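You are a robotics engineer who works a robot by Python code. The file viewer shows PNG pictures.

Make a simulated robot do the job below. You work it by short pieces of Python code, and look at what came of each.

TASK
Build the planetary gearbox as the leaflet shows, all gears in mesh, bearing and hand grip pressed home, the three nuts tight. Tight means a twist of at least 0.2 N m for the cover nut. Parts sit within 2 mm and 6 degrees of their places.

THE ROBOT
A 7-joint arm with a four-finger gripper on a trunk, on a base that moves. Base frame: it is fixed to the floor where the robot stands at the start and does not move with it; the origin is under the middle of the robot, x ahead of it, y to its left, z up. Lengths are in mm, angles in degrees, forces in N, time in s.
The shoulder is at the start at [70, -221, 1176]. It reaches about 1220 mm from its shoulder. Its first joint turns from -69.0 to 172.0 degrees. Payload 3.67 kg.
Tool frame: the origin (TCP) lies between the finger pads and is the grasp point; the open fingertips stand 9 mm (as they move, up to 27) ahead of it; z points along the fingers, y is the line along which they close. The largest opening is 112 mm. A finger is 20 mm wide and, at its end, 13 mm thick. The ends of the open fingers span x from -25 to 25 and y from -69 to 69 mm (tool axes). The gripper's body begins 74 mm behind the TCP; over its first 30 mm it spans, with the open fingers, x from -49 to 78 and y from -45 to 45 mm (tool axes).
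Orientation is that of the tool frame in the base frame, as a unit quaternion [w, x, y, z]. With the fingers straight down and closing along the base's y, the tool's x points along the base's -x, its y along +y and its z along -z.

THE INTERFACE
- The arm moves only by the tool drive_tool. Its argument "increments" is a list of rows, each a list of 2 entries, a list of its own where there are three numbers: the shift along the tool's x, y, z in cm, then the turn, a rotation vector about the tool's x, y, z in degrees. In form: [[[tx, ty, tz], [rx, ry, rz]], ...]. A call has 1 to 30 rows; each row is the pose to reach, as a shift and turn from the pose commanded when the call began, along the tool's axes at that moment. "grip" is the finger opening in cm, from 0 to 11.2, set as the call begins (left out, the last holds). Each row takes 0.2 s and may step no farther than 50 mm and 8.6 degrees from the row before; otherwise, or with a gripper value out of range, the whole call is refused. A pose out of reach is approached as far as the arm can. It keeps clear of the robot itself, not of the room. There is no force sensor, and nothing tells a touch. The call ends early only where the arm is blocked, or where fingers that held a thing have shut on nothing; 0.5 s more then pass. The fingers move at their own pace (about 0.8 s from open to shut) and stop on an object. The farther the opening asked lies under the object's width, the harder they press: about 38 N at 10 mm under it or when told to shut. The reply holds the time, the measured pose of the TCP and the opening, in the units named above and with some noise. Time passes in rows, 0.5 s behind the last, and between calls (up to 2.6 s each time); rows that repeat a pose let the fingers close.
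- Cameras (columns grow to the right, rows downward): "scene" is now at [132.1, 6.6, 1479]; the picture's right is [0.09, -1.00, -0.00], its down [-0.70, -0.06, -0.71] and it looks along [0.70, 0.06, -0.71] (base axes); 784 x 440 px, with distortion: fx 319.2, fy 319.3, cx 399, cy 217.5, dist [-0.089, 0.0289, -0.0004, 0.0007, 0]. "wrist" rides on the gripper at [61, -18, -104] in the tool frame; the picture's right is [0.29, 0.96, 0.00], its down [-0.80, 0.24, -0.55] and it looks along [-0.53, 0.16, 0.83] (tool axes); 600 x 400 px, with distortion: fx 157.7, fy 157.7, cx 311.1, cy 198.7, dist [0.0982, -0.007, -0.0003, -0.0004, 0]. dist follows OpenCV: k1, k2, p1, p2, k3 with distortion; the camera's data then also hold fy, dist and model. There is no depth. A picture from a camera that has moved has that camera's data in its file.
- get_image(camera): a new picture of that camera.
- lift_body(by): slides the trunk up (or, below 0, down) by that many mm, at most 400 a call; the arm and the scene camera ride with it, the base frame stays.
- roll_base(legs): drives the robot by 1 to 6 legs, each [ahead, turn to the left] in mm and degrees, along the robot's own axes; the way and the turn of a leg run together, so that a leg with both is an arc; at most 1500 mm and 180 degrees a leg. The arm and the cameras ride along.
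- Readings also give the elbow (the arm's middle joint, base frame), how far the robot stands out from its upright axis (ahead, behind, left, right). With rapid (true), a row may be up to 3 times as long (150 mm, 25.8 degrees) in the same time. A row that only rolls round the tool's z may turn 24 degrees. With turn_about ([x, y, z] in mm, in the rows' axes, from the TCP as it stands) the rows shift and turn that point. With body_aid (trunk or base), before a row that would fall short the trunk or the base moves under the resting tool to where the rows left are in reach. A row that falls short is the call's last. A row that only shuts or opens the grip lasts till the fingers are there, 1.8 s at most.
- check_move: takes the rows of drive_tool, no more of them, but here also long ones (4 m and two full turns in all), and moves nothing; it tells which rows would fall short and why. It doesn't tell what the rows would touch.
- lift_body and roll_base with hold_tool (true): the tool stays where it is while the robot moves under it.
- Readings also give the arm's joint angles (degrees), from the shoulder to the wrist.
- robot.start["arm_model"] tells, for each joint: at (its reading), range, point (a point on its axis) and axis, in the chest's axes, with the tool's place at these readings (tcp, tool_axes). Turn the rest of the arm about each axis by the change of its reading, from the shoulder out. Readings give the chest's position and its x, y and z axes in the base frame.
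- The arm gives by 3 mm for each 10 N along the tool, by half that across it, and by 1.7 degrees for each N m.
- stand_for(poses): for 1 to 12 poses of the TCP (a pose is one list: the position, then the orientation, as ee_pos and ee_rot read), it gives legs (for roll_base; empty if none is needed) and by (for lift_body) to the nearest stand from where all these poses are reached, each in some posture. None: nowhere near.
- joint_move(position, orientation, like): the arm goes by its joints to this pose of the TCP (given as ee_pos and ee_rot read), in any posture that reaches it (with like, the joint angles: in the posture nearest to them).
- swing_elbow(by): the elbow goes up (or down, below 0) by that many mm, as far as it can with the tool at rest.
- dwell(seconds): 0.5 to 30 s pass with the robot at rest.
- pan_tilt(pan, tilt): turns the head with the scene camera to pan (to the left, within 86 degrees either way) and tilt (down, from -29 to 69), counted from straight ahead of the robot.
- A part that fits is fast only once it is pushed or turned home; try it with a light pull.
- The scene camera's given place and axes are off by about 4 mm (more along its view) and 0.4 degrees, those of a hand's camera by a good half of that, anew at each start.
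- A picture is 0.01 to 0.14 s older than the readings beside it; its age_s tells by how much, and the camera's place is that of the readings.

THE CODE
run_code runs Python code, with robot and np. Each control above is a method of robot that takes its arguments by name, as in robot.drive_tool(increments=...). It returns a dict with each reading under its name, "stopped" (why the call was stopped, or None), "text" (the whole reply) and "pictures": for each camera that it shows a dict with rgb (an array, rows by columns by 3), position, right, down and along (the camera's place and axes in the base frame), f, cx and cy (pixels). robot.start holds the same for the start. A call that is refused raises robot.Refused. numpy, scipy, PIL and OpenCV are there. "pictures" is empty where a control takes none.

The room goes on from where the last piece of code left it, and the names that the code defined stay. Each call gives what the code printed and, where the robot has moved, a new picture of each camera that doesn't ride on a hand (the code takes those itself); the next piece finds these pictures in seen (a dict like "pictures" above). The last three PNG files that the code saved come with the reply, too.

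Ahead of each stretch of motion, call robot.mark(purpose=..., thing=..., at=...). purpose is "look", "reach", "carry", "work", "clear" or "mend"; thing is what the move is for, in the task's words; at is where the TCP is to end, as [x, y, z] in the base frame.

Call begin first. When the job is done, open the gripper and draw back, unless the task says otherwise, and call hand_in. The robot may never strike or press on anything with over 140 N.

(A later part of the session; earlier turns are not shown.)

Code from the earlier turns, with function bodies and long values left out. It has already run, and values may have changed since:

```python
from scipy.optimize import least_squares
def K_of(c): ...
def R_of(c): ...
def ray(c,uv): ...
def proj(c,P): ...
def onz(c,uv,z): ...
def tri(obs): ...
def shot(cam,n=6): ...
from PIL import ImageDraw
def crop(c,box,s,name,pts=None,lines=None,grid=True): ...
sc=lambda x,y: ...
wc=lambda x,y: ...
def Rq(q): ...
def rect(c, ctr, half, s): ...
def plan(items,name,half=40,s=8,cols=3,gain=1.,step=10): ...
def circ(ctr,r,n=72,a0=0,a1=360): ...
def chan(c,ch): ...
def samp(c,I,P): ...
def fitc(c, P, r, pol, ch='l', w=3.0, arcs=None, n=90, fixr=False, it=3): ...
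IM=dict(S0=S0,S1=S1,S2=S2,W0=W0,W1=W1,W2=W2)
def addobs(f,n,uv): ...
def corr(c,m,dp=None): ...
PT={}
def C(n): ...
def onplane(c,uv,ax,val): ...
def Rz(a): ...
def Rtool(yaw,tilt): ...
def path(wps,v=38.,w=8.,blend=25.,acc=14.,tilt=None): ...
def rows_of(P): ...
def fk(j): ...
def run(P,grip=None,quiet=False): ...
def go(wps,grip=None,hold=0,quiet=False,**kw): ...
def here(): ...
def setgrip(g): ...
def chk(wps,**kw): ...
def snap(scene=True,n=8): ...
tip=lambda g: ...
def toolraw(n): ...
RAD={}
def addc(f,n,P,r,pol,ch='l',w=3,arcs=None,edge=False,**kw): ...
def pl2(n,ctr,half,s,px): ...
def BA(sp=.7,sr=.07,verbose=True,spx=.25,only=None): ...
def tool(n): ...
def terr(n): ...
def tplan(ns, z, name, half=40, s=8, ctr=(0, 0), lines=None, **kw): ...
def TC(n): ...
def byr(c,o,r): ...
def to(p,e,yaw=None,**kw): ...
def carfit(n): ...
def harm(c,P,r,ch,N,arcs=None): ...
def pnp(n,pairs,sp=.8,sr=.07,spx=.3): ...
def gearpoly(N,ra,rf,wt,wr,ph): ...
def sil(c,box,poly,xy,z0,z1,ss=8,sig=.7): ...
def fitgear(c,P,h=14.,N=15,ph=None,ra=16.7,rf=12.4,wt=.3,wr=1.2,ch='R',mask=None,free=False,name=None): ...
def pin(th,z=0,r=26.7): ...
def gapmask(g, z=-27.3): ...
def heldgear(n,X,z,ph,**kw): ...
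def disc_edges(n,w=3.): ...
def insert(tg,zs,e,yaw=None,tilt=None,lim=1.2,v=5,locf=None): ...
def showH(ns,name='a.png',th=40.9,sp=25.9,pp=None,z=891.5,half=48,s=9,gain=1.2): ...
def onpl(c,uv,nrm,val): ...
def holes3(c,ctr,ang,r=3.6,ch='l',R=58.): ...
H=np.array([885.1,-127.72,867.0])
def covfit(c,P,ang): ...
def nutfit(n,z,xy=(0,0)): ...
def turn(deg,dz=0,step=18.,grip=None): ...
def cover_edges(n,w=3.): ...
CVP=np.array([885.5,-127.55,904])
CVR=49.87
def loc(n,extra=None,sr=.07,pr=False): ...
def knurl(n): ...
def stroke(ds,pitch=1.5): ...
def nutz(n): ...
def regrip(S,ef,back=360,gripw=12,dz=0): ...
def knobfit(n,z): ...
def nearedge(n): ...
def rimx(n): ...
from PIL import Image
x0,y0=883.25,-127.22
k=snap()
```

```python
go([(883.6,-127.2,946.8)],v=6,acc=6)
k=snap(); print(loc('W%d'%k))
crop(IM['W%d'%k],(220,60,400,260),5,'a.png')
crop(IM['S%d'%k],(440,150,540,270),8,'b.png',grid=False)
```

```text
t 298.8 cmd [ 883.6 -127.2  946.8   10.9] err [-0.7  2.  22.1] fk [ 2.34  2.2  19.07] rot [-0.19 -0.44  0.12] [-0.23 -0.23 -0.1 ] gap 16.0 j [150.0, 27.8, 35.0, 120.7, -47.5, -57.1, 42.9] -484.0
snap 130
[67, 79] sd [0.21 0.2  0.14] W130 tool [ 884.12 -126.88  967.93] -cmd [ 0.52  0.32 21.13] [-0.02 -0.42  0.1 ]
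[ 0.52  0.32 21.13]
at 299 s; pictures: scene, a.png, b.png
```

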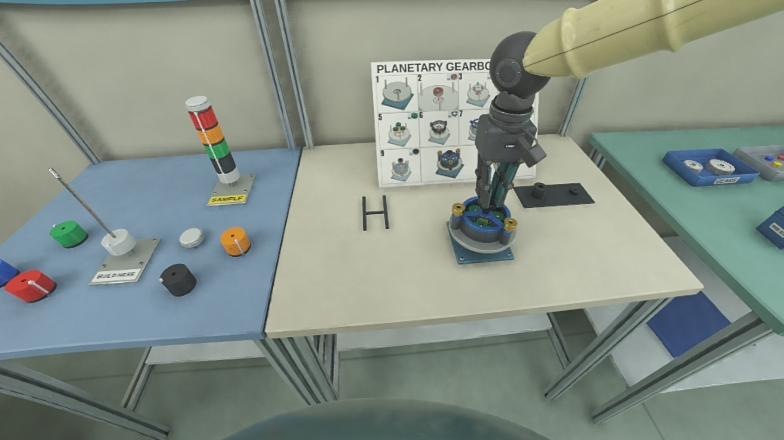

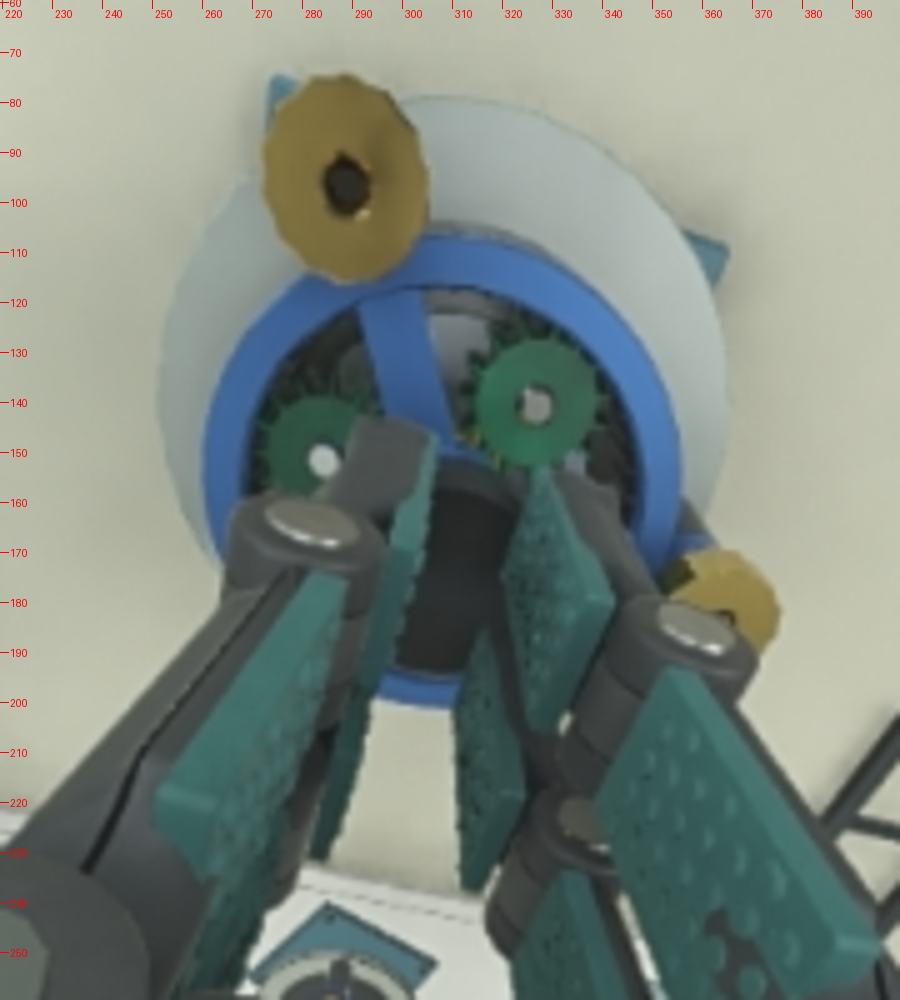

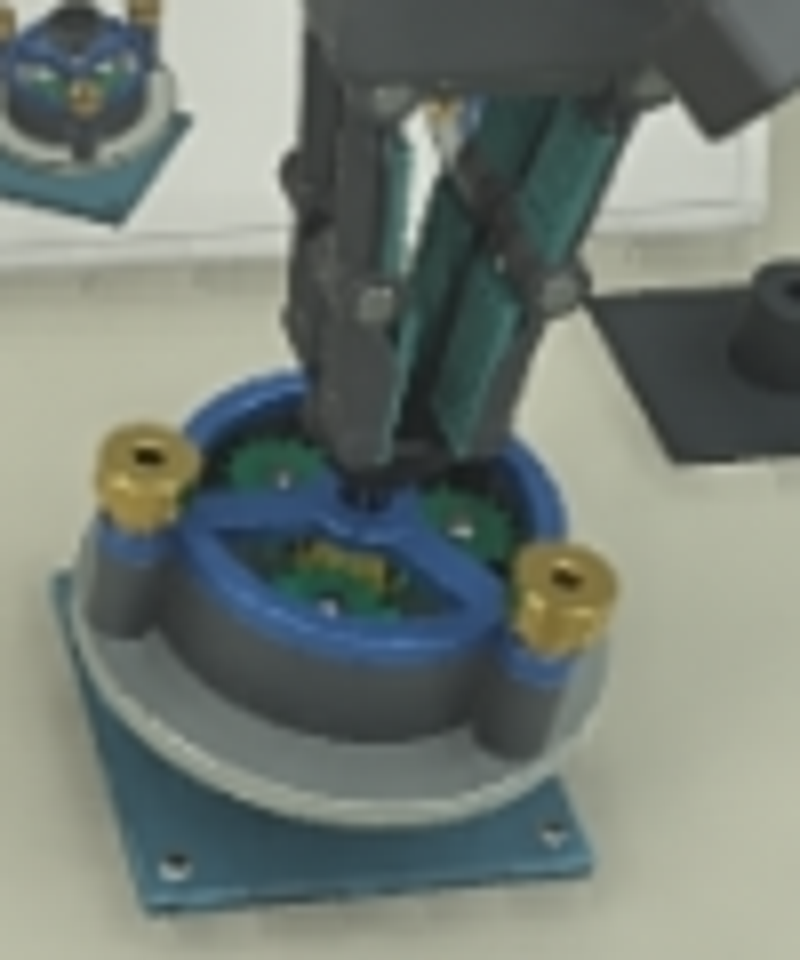

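```python
P=path([(883.3,-127.2,1000.),(880.,-150.,1065.)])
print(robot.check_move(increments=rows_of(P))['text'][:400])
ok=robot.check_move(increments=rows_of(P))
print({k:v for k,v in ok.items() if k not in('pictures','text')})
```

```text
every row is in reach
{'stopped': None, 'every row is in reach': ''}
at 299 s; pictures: scene
```

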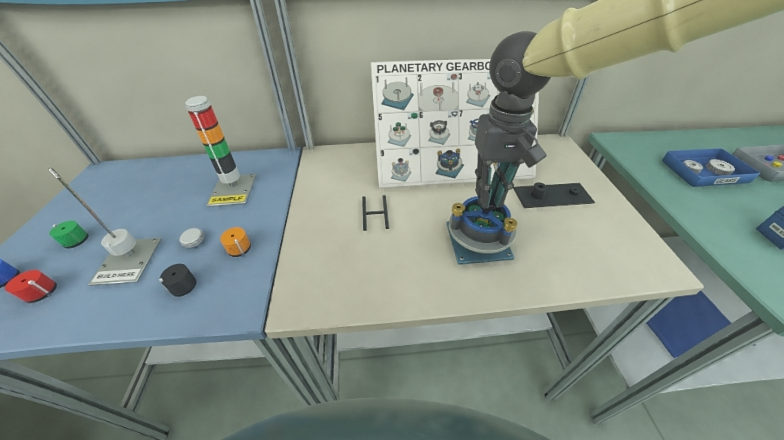

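```python
robot.mark(purpose='clear',thing='hand grip',at=[880,-150,1065])
go([(883.3,-127.2,978.)])
k0=snap(); loc('W%d'%k0)
go([(883.3,-127.2,1000.),(880.,-150.,1065.)],grip=100)
k=snap(n=12)
crop(IM['W%d'%k],(265,70,385,200),8,'a.png',grid=False)
crop(IM['S%d'%k],(435,175,535,272),10,'b.png',grid=False)
Image.fromarray(IM['S%d'%k]['rgb']).resize((1568,880),Image.LANCZOS).save('c.png')
```

```text
t 299.9 cmd [ 883.3 -127.2  978.    10.9] err [ 0.5  0.8 -0.3] fk [-0.6   1.22 -1.24] rot [0.21 0.18 0.01] [ 0.12  0.07 -0.04] gap 16.0 j [150.6, 28.7, 35.7, 120.6, -46.8, -58.5, 42.5] -484.0
snap 131
[65, 84] sd [0.22 0.21 0.14] W131 tool [ 884.11 -128.07  978.09] -cmd [ 0.81 -0.87  0.09] [0.17 0.06 0.06]
t 301.4 cmd [ 880.  -150.  1065.    10.9] err [-0.9 -0.7  0.6] fk [-0.25  1.31  0.06] rot [ 0.22  0.06 -0.  ] [ 0.15  0.06 -0.05] gap 100.1 j [156.5, 32.2, 37.5, 117.0, -42.3, -68.3, 38.1] -484.0
snap 132
at 301 s; pictures: scene, a.png, b.png, c.png
```

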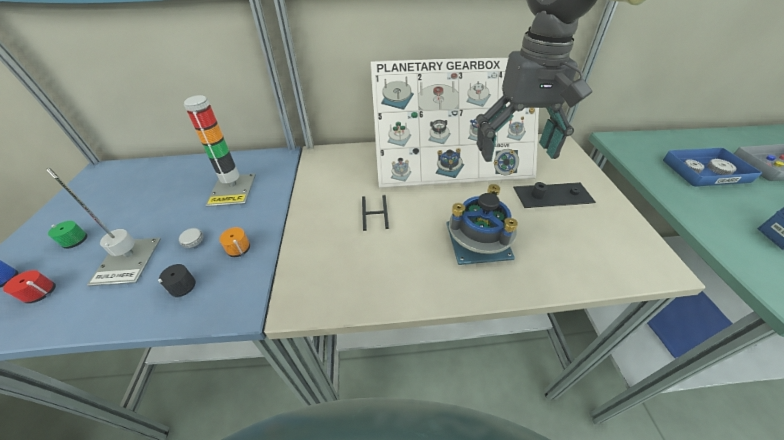

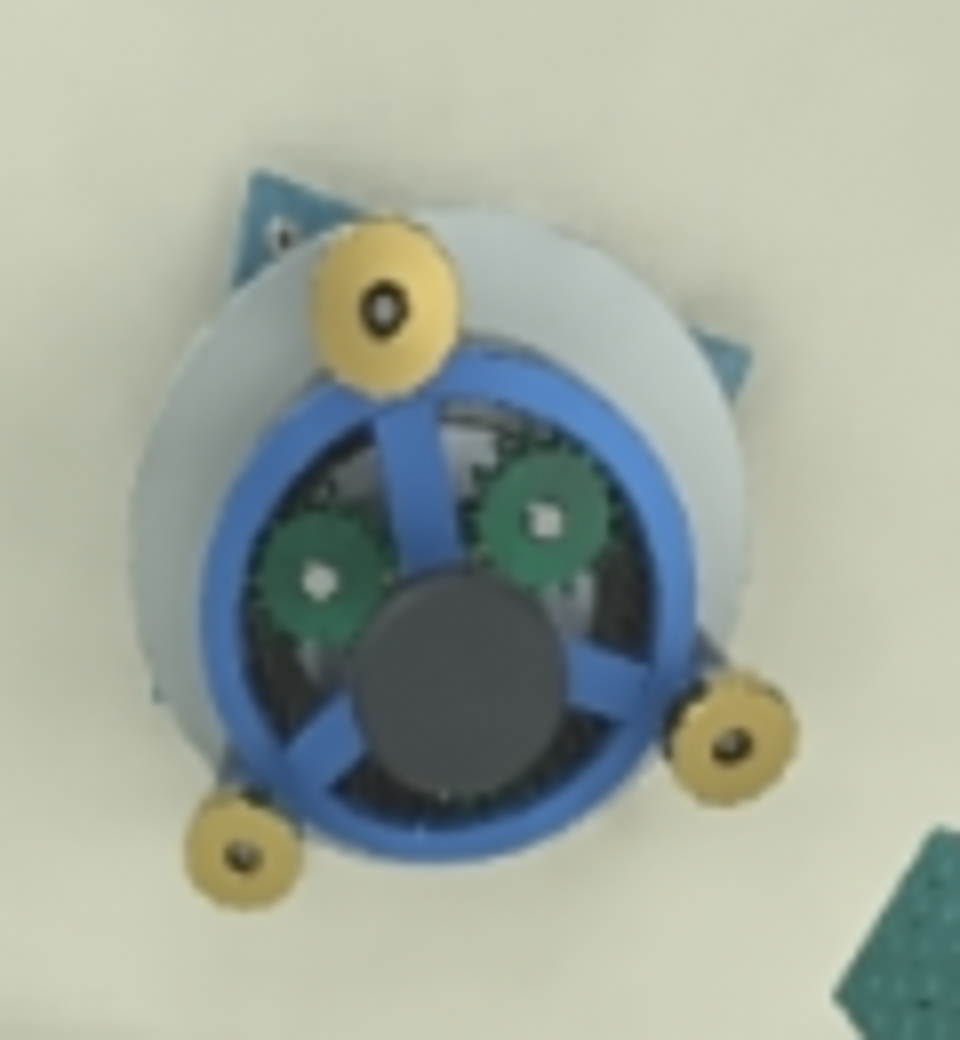

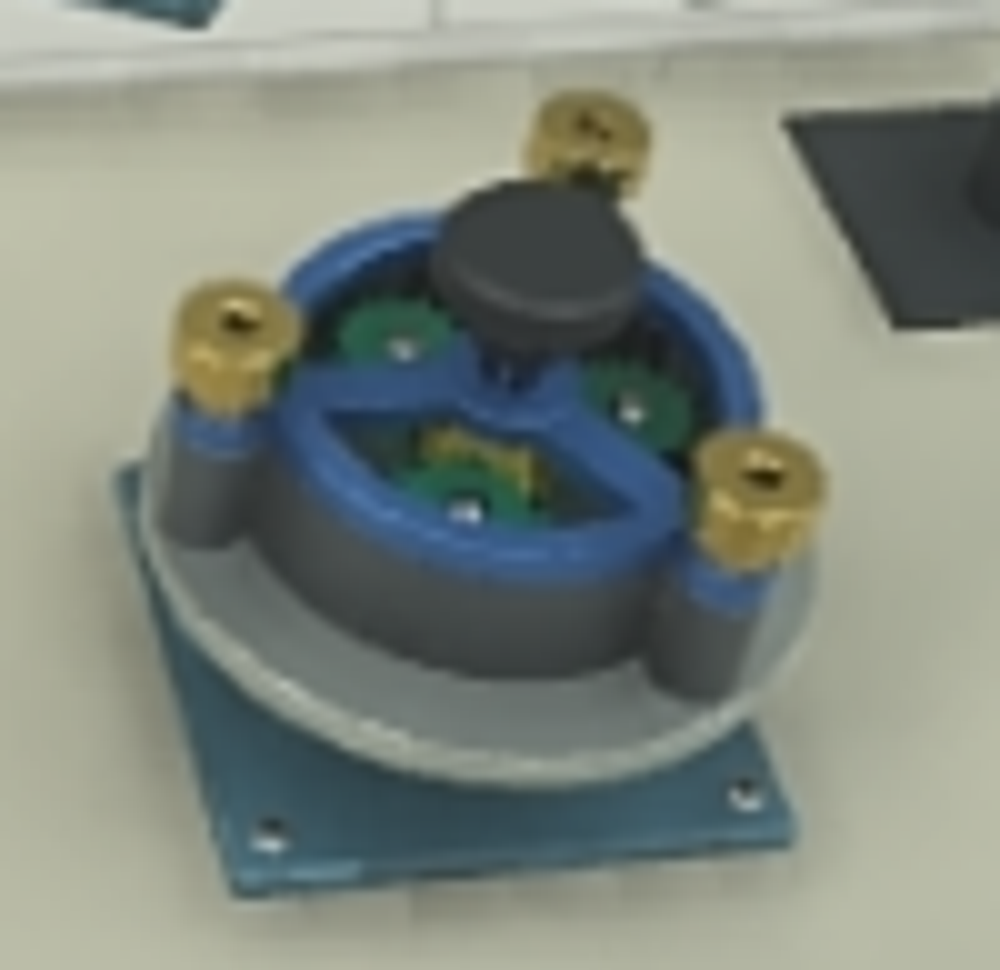

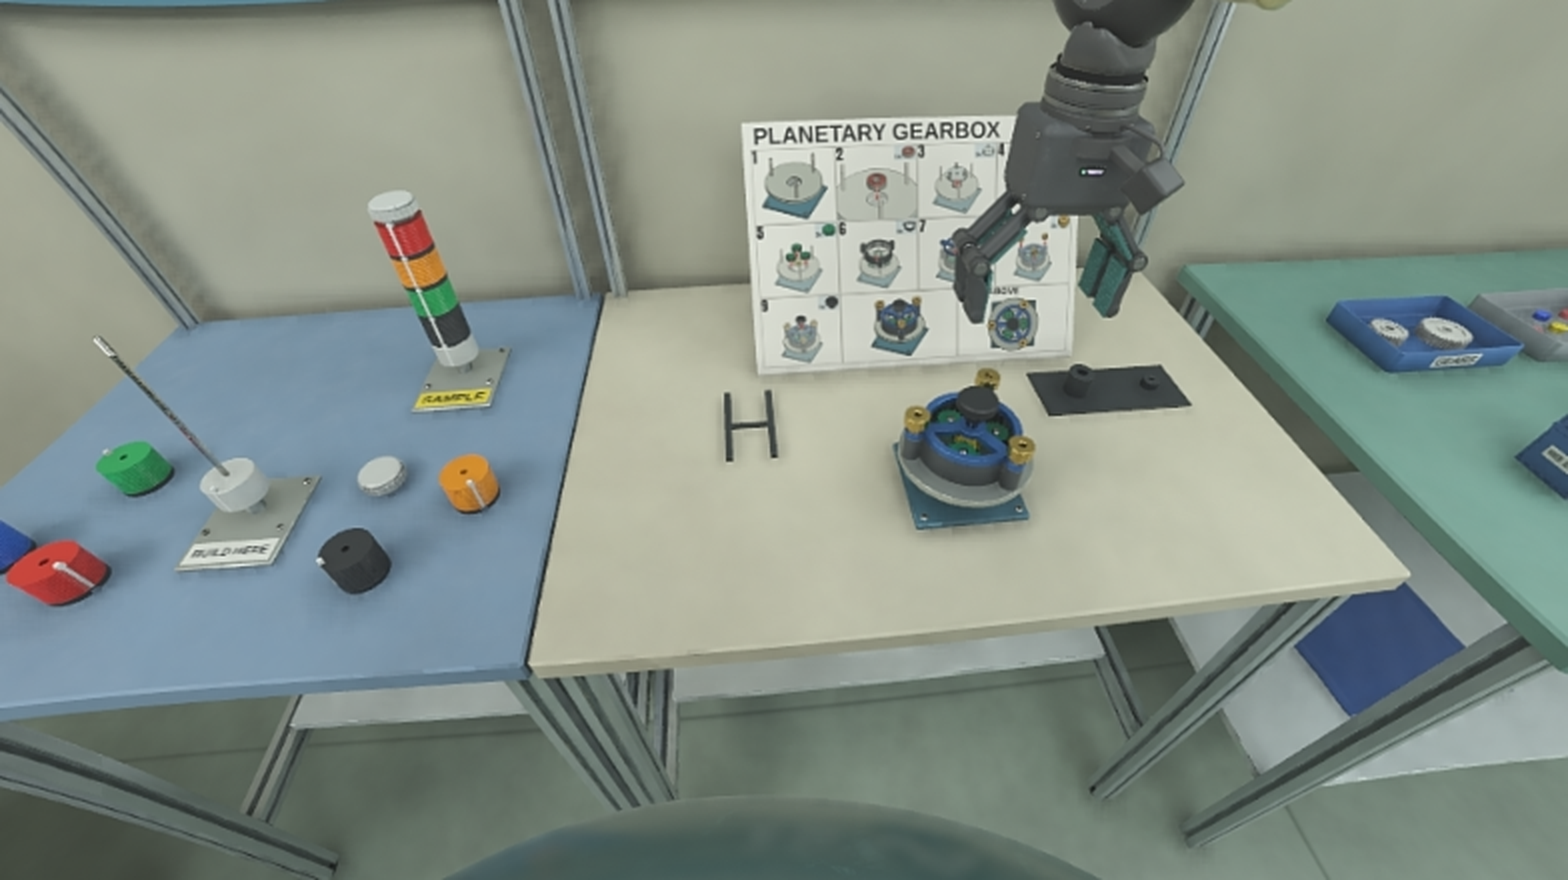

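```python
ims=[]
for n in ['W29','W30','W15','W106','W108','W115']:
    ims.append(Image.fromarray(IM[n]['rgb']))
o=Image.new('RGB',(1800,800))
for i,im in enumerate(ims): o.paste(im,((i%3)*600,(i//3)*400))
o.save('a.png')
crop(IM['S132'],(428,142,472,182),22,'b.png')
c=C('S132')
pts=np.vstack([proj(c,np.array(circ([H[0],H[1],938.4],18.5,40))),proj(c,np.array(circ([H[0],H[1],CVP[2]],CVR,60)))])
crop(IM['S132'],(435,175,535,272),10,'c.png',pts=pts,grid=False)
```

```text
at 301 s; pictures: a.png, b.png, c.png
```

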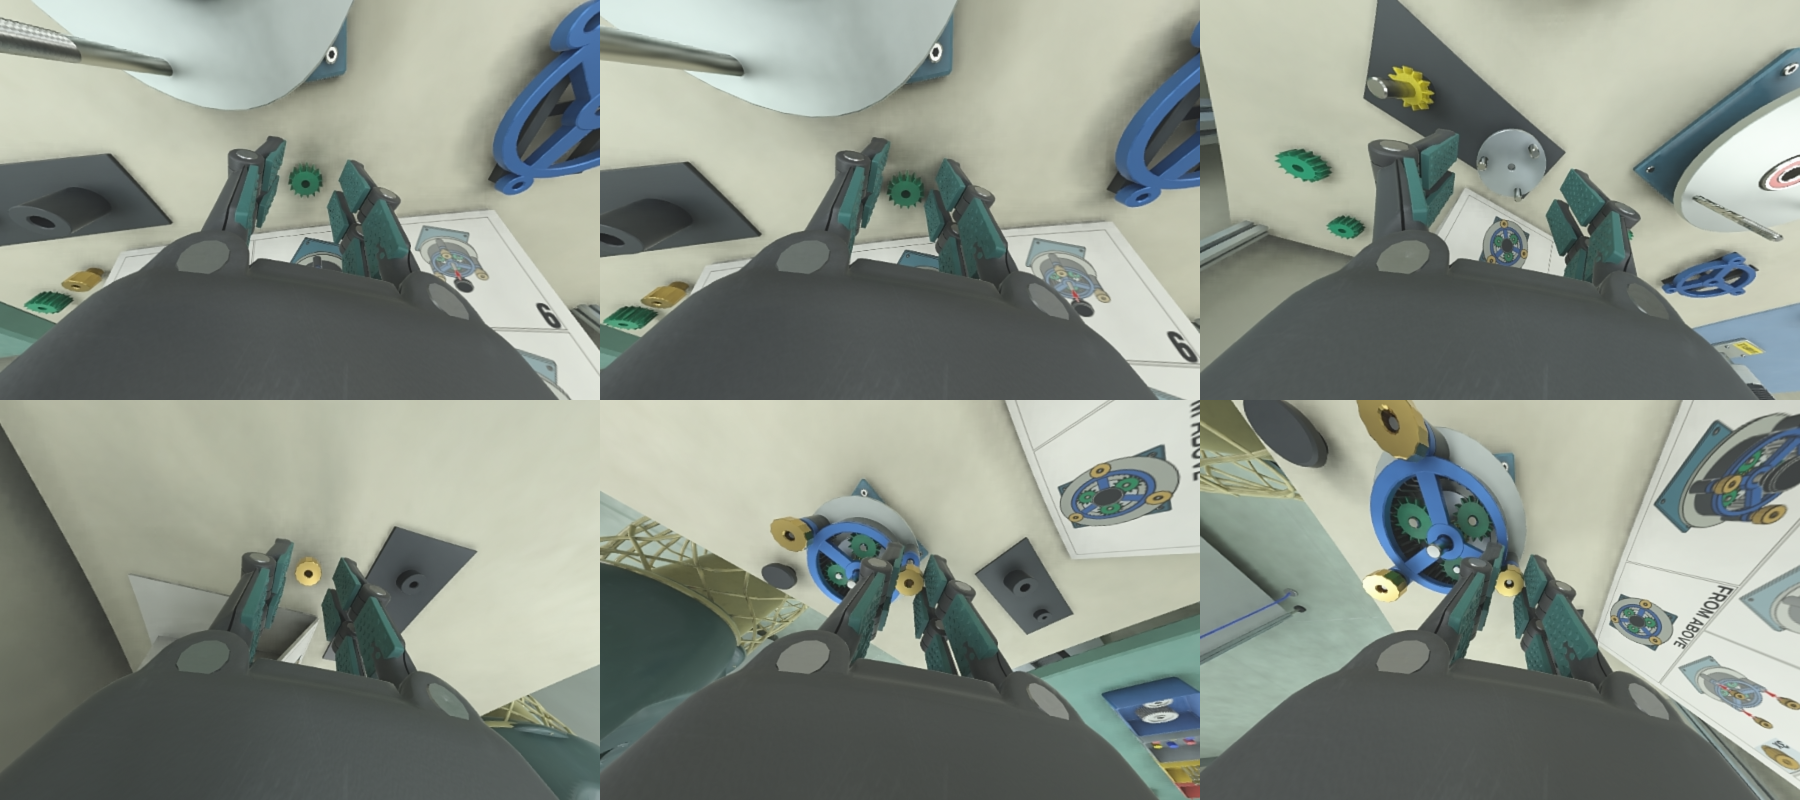

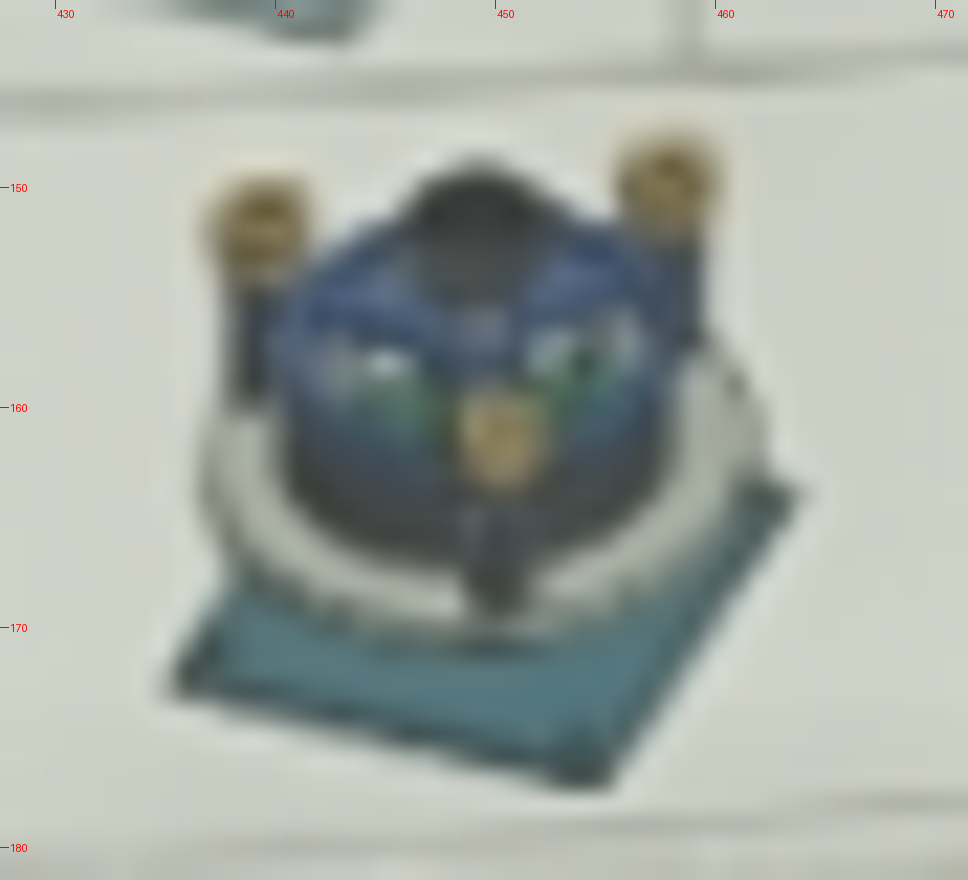

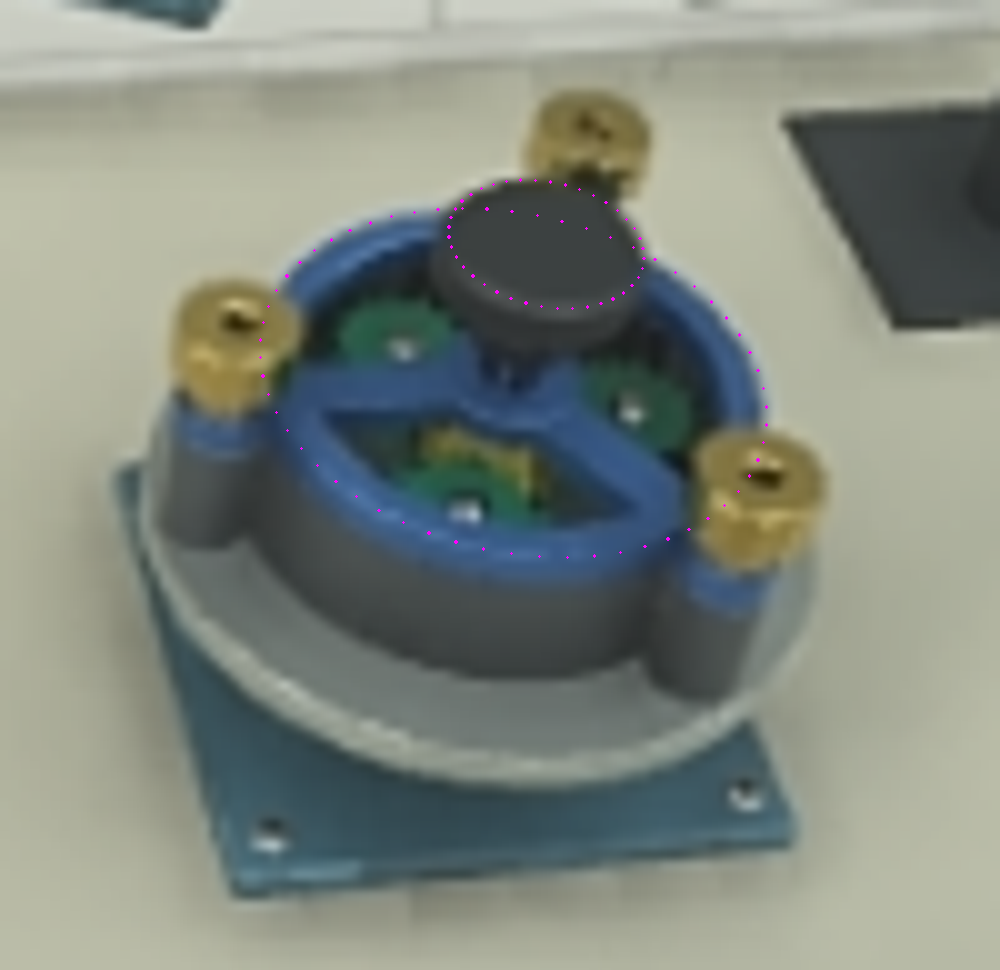

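```python
ns=['W109','W110','W111','W112','W113','W114','W116','W104','W100','W132','W46','W50']
o=Image.new('RGB',(1800,1600))
for i,n in enumerate(ns): o.paste(Image.fromarray(IM[n]['rgb']),((i%3)*600,(i//3)*400))
o.save('a.png')
print(PT, RAD, CVP, CVR)
```

```text
{'hous': array([ 884.98, -127.83,  866.44]), 'bear': array([789.7 , -11.25, 827.14]), 'g1': array([1014.11,  -83.64,  831.49]), 'n2': array([ 820.57, -292.03,  836.8 ]), 'ear1': array([ 883.2 , -332.58,  845.13]), 'ear2': array([ 955.89, -402.12,  846.19]), 'ear3': array([ 859.34, -430.75,  845.01]), 'cov': array([951.63, 108.99, 832.46]), 'disc': array([ 885.14, -127.83,  867.04]), 'hole': array([ 885.  , -127.81,  859.42]), 'stC': array([ 841.33, -165.4 ,  920.22]), 'stB': array([873.81, -70.78, 918.44]), 'stA': array([ 939.31, -146.96,  919.32]), 'boltA': array([ 943.61, -167.71,  829.37]), 'boltB': array([ 844.54, -185.59,  824.39]), 'cear1': array([914.69,  63.53, 833.13]), 'matFL': array([1000.02, -247.95,  819.78]), 'car': array([1046.86, -290.34,  860.84]), 'suntop': array([1065.64, -386.16,  885.1 ]), 'g3': array([1286.31, -370.08,  833.61])} {'disc': np.float64(69.09619001771306)} [ 885.5  -127.55  904.  ] 49.87
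at 301 s; pictures: a.png
```

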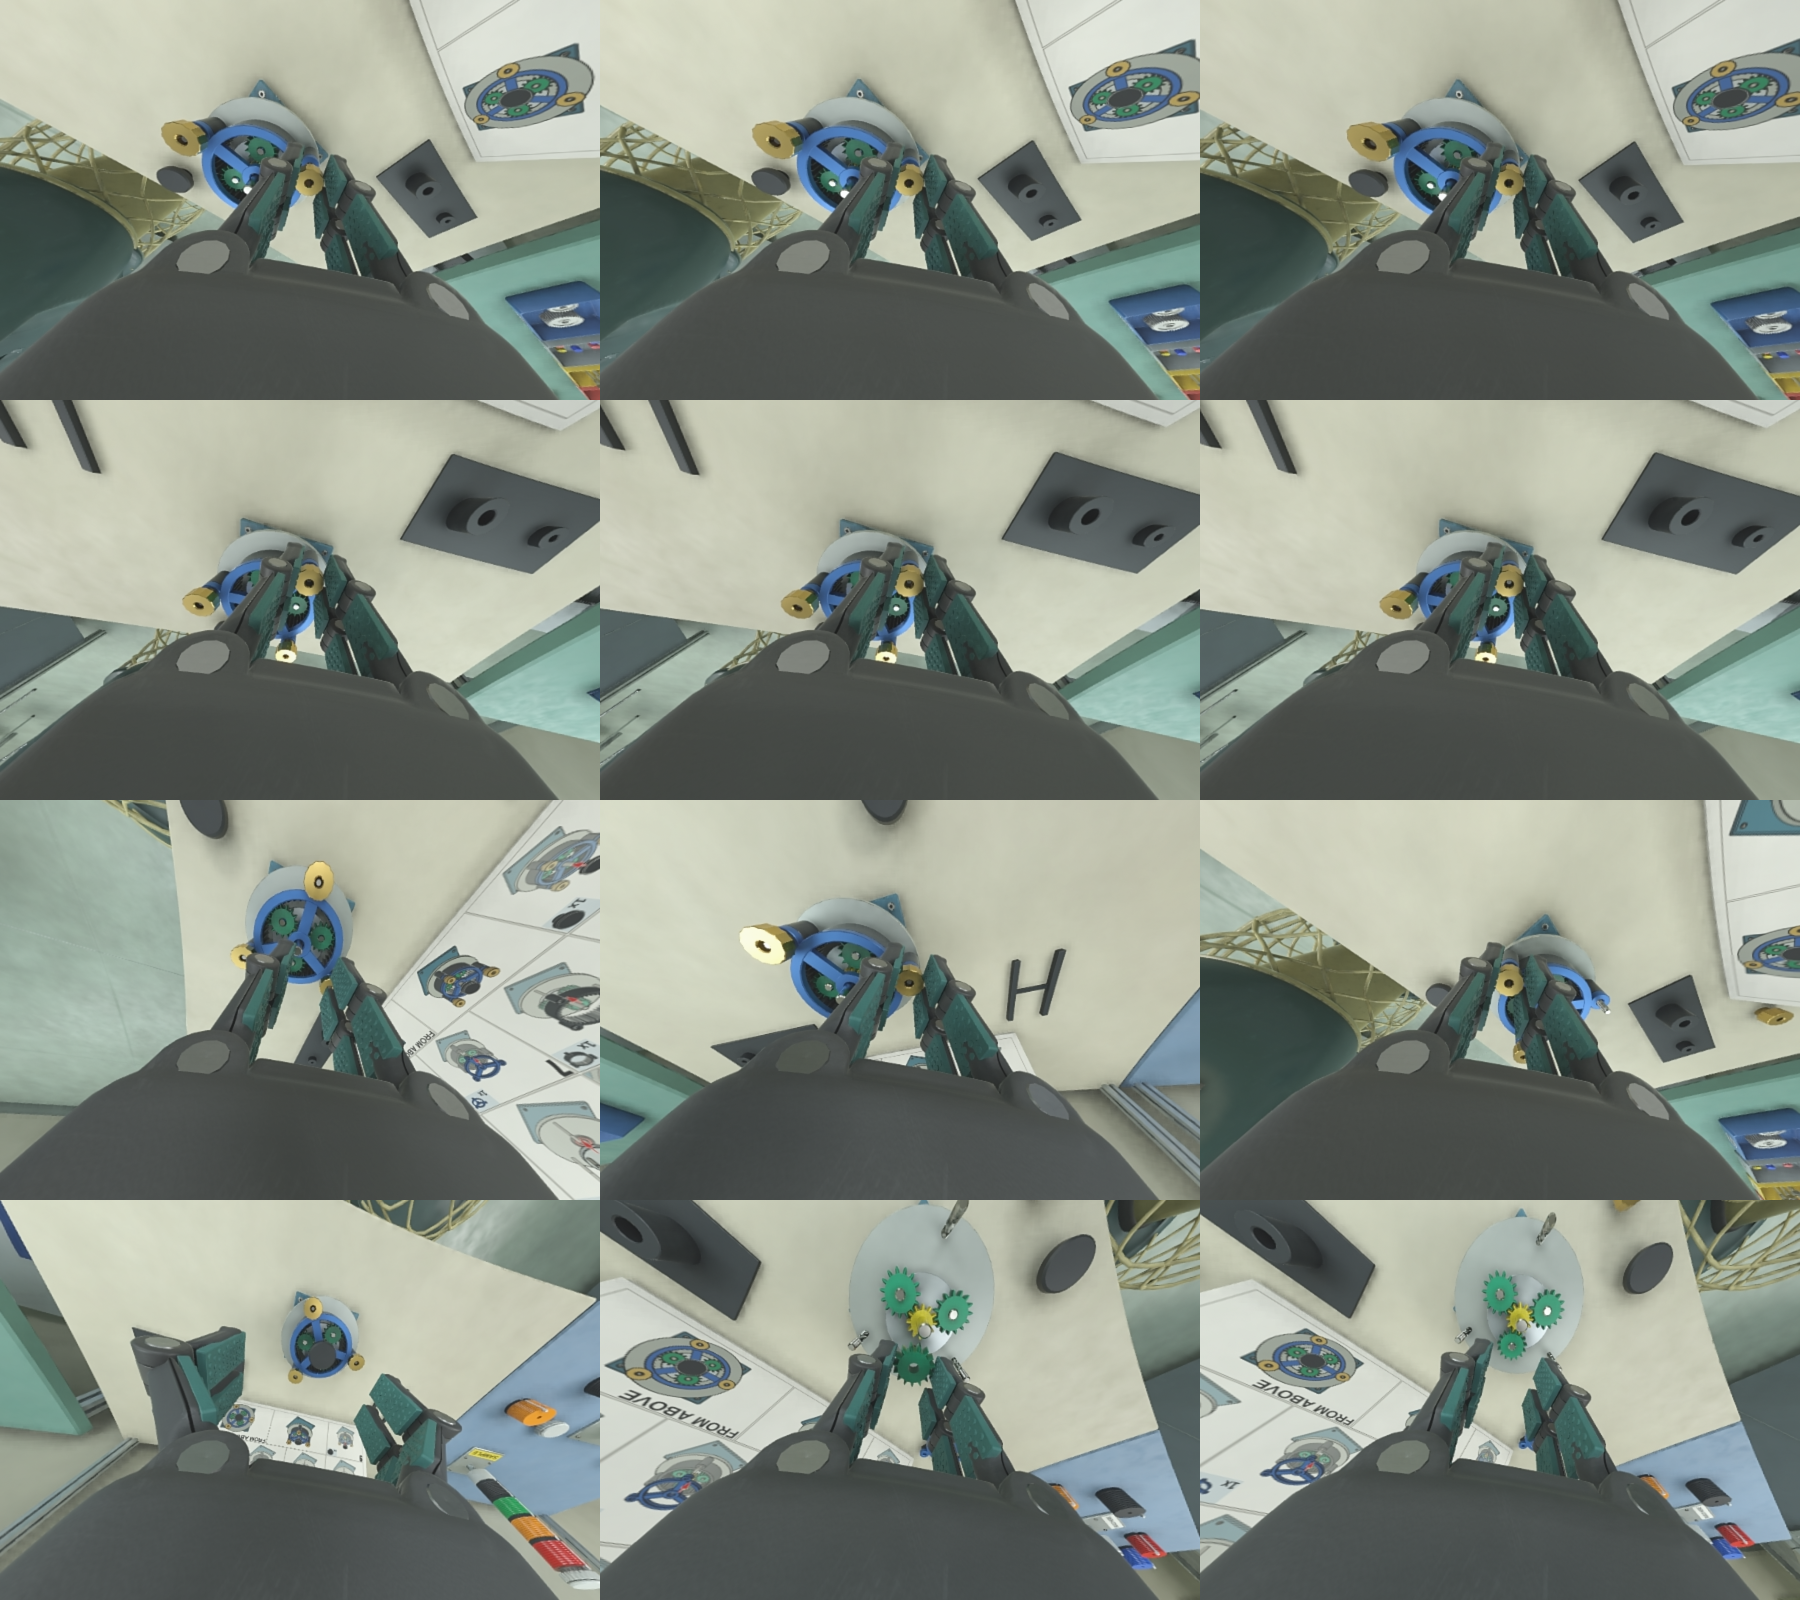

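```python
import cv2
def tri(obs):
    A=np.zeros((3,3)); b=np.zeros(3)
    for n,uv in obs:
        c=C(n); d=ray(c,np.array([uv],float))[0]; d=d/np.linalg.norm(d); M=np.eye(3)-np.outer(d,d); A+=M; b+=M@c['position']
    return np.linalg.solve(A,b)
pL=tri([('S132',(439.2,151.6)),('W116',(493,172))]); pR=tri([('S132',(457.8,149.6)),('W116',(459,203)),('W115',(569,116))])
pB=tri([('S132',(455,177.3)),('W116',(417,181)),('W115',(454,126))])
print(pL,pR,pB)
ex=(pR-pL); ex[2]=0; ex/=np.linalg.norm(ex); ey=pB-pR; ey-=ex*(ey@ex); ey/=np.linalg.norm(ey); o0=(pL+pR)/2
s=8; U,V=np.meshgrid(np.arange(-50,50,1/s),np.arange(-20,95,1/s)); Pp=o0+U[...,None]*ex+V[...,None]*ey
out=[]
for n in ('W115','W116'):
    uv=proj(C(n),Pp.reshape(-1,3)).reshape(U.shape+(2,)).astype(np.float32)
    out.append(cv2.remap(IM[n]['rgb'],uv[...,0],uv[...,1],cv2.INTER_CUBIC))
LEAF=out
Image.fromarray(np.clip(np.hstack(out)*1.3,0,255).astype(np.uint8)).save('a.png')
```

```text
[ 644.06  -37.86 1214.36] [ 740.69  -54.15 1155.99] [ 740.69  -54.15 1155.99]
code105:10: RuntimeWarning: invalid value encountered in divide
  ex=(pR-pL); ex[2]=0; ex/=np.linalg.norm(ex); ey=pB-pR; ey-=ex*(ey@ex); ey/=np.linalg.norm(ey); o0=(pL+pR)/2
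at 301 s; pictures: a.png
```

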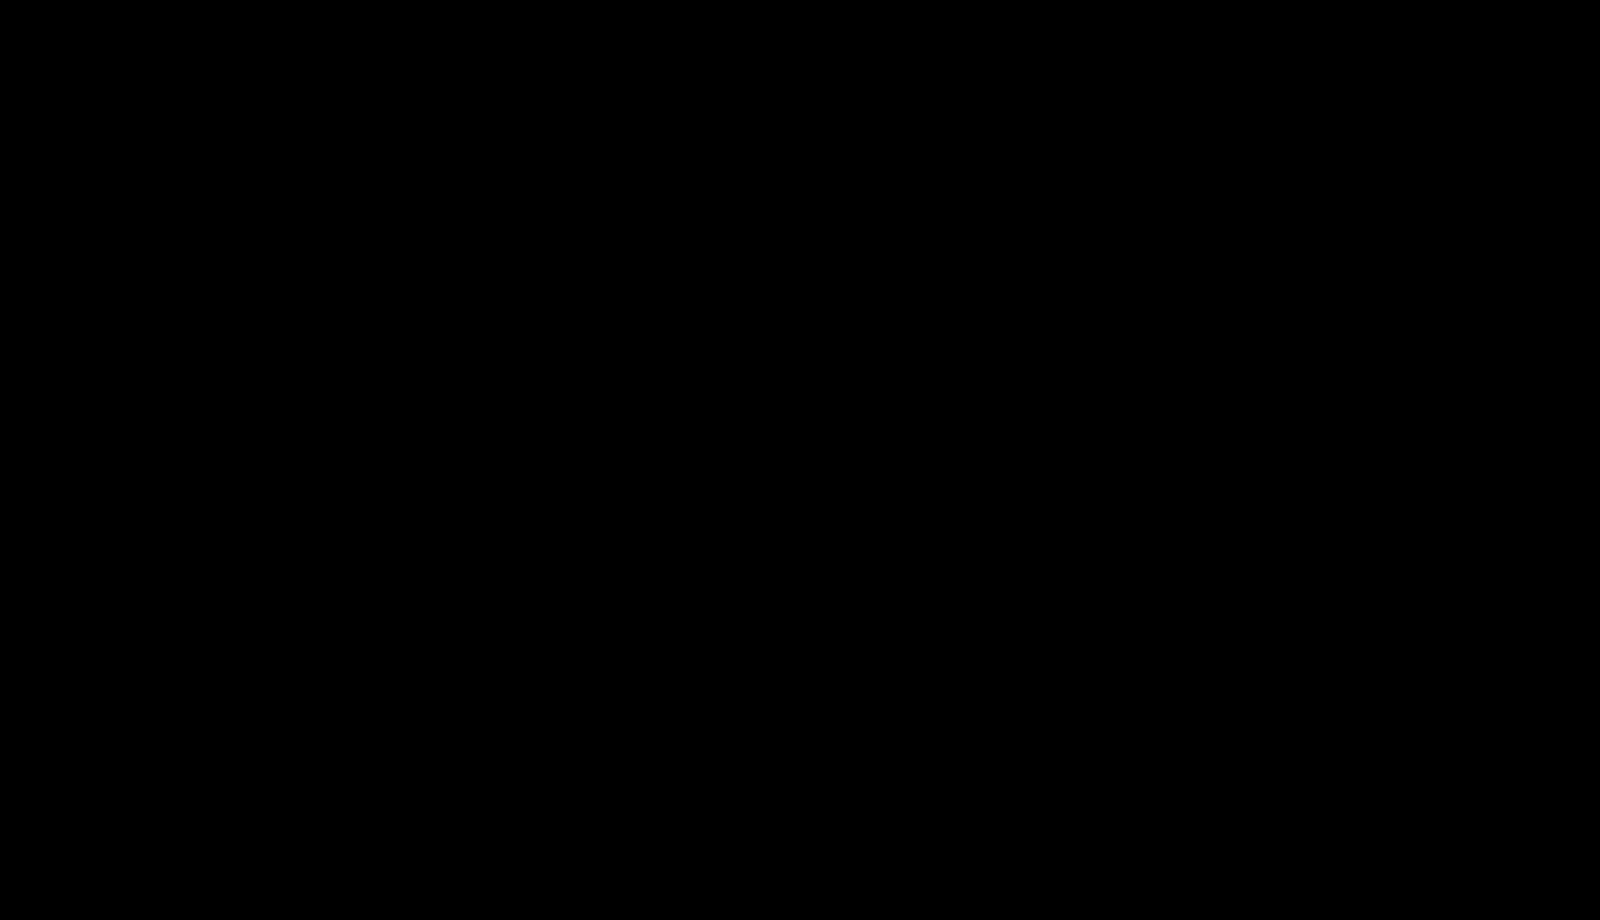

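```python
def tri2(obs):
    A=np.zeros((3,3)); b=np.zeros(3)
    for n,uv in obs:
        c=C(n); d=np.array(ray(c,np.array([uv],float))).reshape(3); d=d/np.linalg.norm(d); M=np.eye(3)-np.outer(d,d); A+=M; b+=M@c['position']
    return np.linalg.solve(A,b)
pL=tri2([('S132',(439.2,151.6)),('W116',(493,172))]); pR=tri2([('S132',(457.8,149.6)),('W116',(459,203)),('W115',(569,116))])
pB=tri2([('S132',(455,177.3)),('W116',(417,181)),('W115',(454,126))])
print(pL,pR,pB)
ex=(pR-pL); ex[2]=0; ex/=np.linalg.norm(ex); ey=pB-pR; ey-=ex*(ey@ex); ey/=np.linalg.norm(ey); o0=(pL+pR)/2
s=8; U,V=np.meshgrid(np.arange(-50,50,1/s),np.arange(-20,95,1/s)); Pp=o0+U[...,None]*ex+V[...,None]*ey
out=[]
for n in ('W115','W116'):
    uv=proj(C(n),Pp.reshape(-1,3)).reshape(U.shape+(2,)).astype(np.float32)
    out.append(cv2.remap(IM[n]['rgb'],uv[...,0],uv[...,1],cv2.INTER_CUBIC))
LEAF=out
Image.fromarray(np.clip(np.hstack(out)*1.3,0,255).astype(np.uint8)).save('a.png')
```

```text
[1111.79  -36.74  891.94] [1128.18  -84.72  889.86] [1130.87  -96.01  797.39]
at 301 s; pictures: a.png
```

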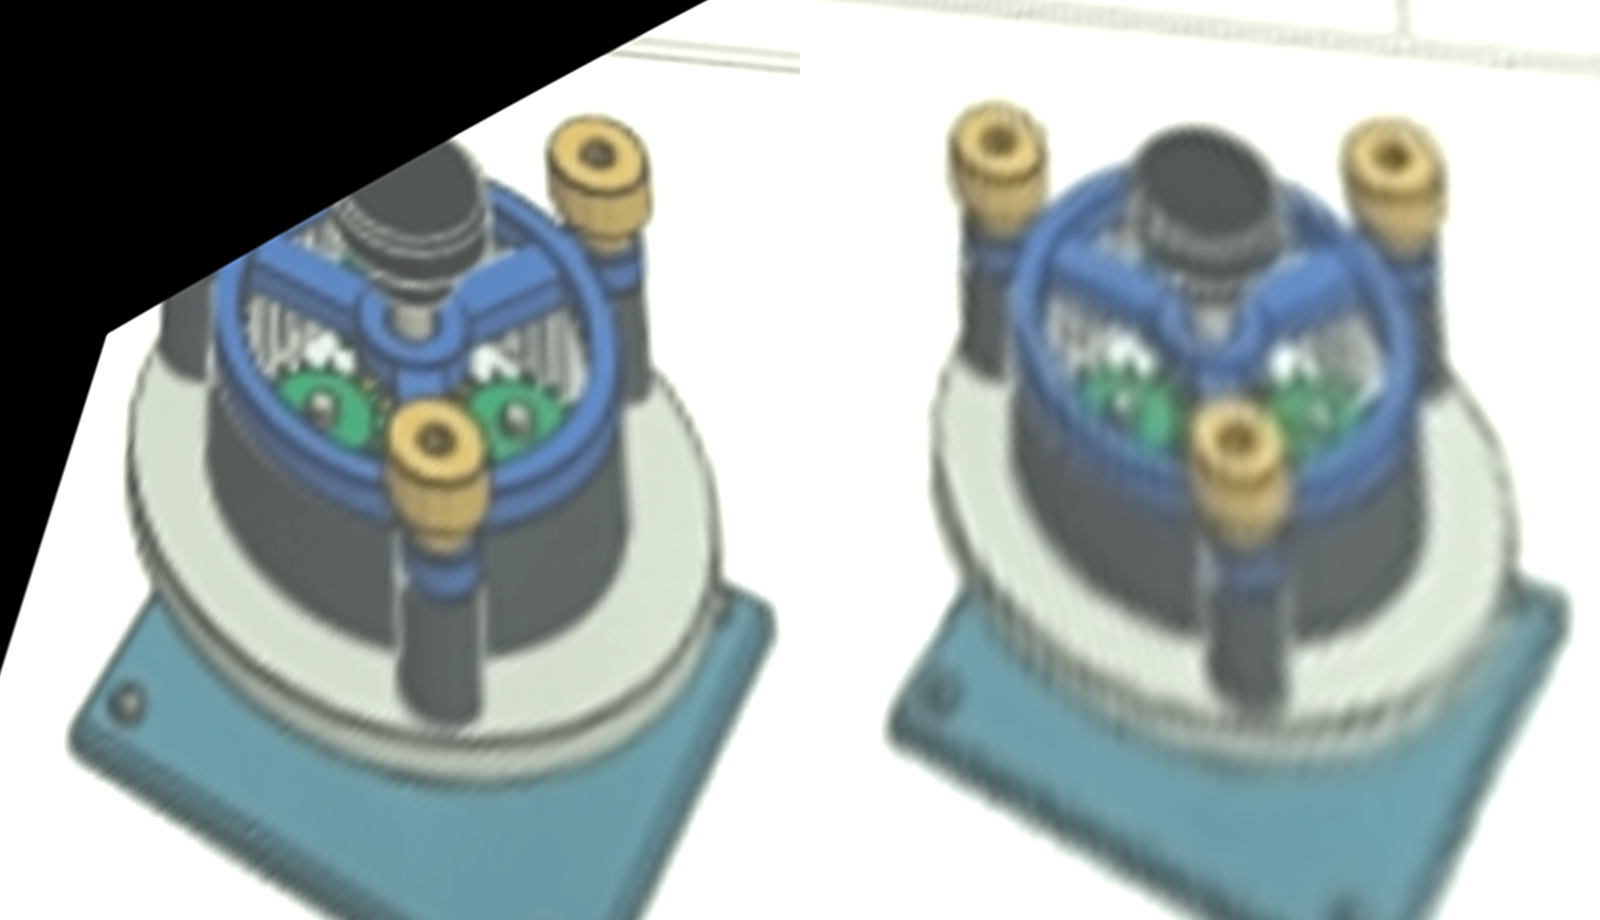

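```python
c=C('S132')
st=[PT['stA'],PT['stB'],PT['stC']]
Ls=[circ([H[0],H[1],938.5],18,40),circ([H[0],H[1],904],CVR,70),circ([H[0],H[1],867],69.1,90)]+[circ([p[0],p[1],925],11.5,24) for p in st]
crop(IM['S132'],(435,175,535,272),10,'a.png',pts=np.vstack([proj(c,np.array(L)) for L in Ls]),grid=False)
# projective camera of the leaflet's finished picture, fitted on nuts and housing disc only
ang=np.radians([150,30,270]); N=np.c_[57.9*np.cos(ang),57.9*np.sin(ang),np.full(3,58.)]
uvN=np.array([(197,139),(597,155),(437,440)],float)
discpts=np.array([(132,440),(141,510),(168,573),(230,652),(300,702),(380,735),(460,747),(560,735),(640,695),(700,630),(719,555),(705,475),(670,405),(145,375)],float)
covpts=np.array([(218,290),(228,345),(270,415),(330,468),(385,490),(490,492),(550,468),(600,415),(615,360),(600,295),(555,228),(500,185)],float)
def pj(q,P):
    M=np.r_[q,1].reshape(3,4); h=np.c_[P,np.ones(len(P))]@M.T; return h[:,:2]/h[:,2:]
def back(q,uv,z):
    M=np.r_[q,1].reshape(3,4); Hh=np.c_[M[:,0],M[:,1],M[:,2]*z+M[:,3]]; h=np.c_[uv,np.ones(len(uv))]@np.linalg.inv(Hh).T; return h[:,:2]/h[:,2:]
def f(x):
    q=x[:11]; Nn=N.copy(); Nn[:,2]=x[11]
    return np.r_[(pj(q,Nn)-uvN).ravel()/2,(np.linalg.norm(back(q,discpts,0),axis=1)-68.8)/.6,(np.linalg.norm(back(q,covpts,37),axis=1)-49.5)/.8,q[8:11]/5e-4,(x[11]-58)/3]
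x=least_squares(f,np.r_[4,0,0,424,0,-3,-4.3,497,0,0,0,58.],x_scale='jac').x
print('leaflet nut top',867+x[11],np.round(f(x),1))
zz=np.arange(60,85,.1); uv=pj(x[:11],np.c_[0*zz,0*zz,zz]); print('leaflet grip top',867+zz[np.argmin(abs(uv[:,1]-180))])
im=Image.fromarray(np.clip(np.hstack(LEAF)*1.3,0,255).astype(np.uint8)); d=ImageDraw.Draw(im)
for L in [circ([0,0,71.5],18,40),circ([0,0,37],CVR,70),circ([0,0,0],69.1,90)]+[circ(p,11.5,24) for p in N]:
    for u,v in pj(x[:11],np.array(L)):
        for o_ in (0,800): d.ellipse([u+o_-1.5,v-1.5,u+o_+1.5,v+1.5],fill=(255,0,255))
im.save('b.png')
```

```text
leaflet nut top 922.3153195963151 [ 1.  -0.4 -0.9  0.   0.2  0.3  0.2 -0.6 -0.8  0.3  0.6  0.8  0.1 -0.7 -0.9  0.9  0.8 -0.2 -0.1  1.2 -1.1 -1.6 -1.3  0.8  0.8 -0.5 -0.7 -0.4 -0.1 -0.9 -0.7
 -0.1 -0.3 -0.4  2.7 -0.9]
leaflet grip top 937.8000000000002
at 301 s; pictures: a.png, b.png
```

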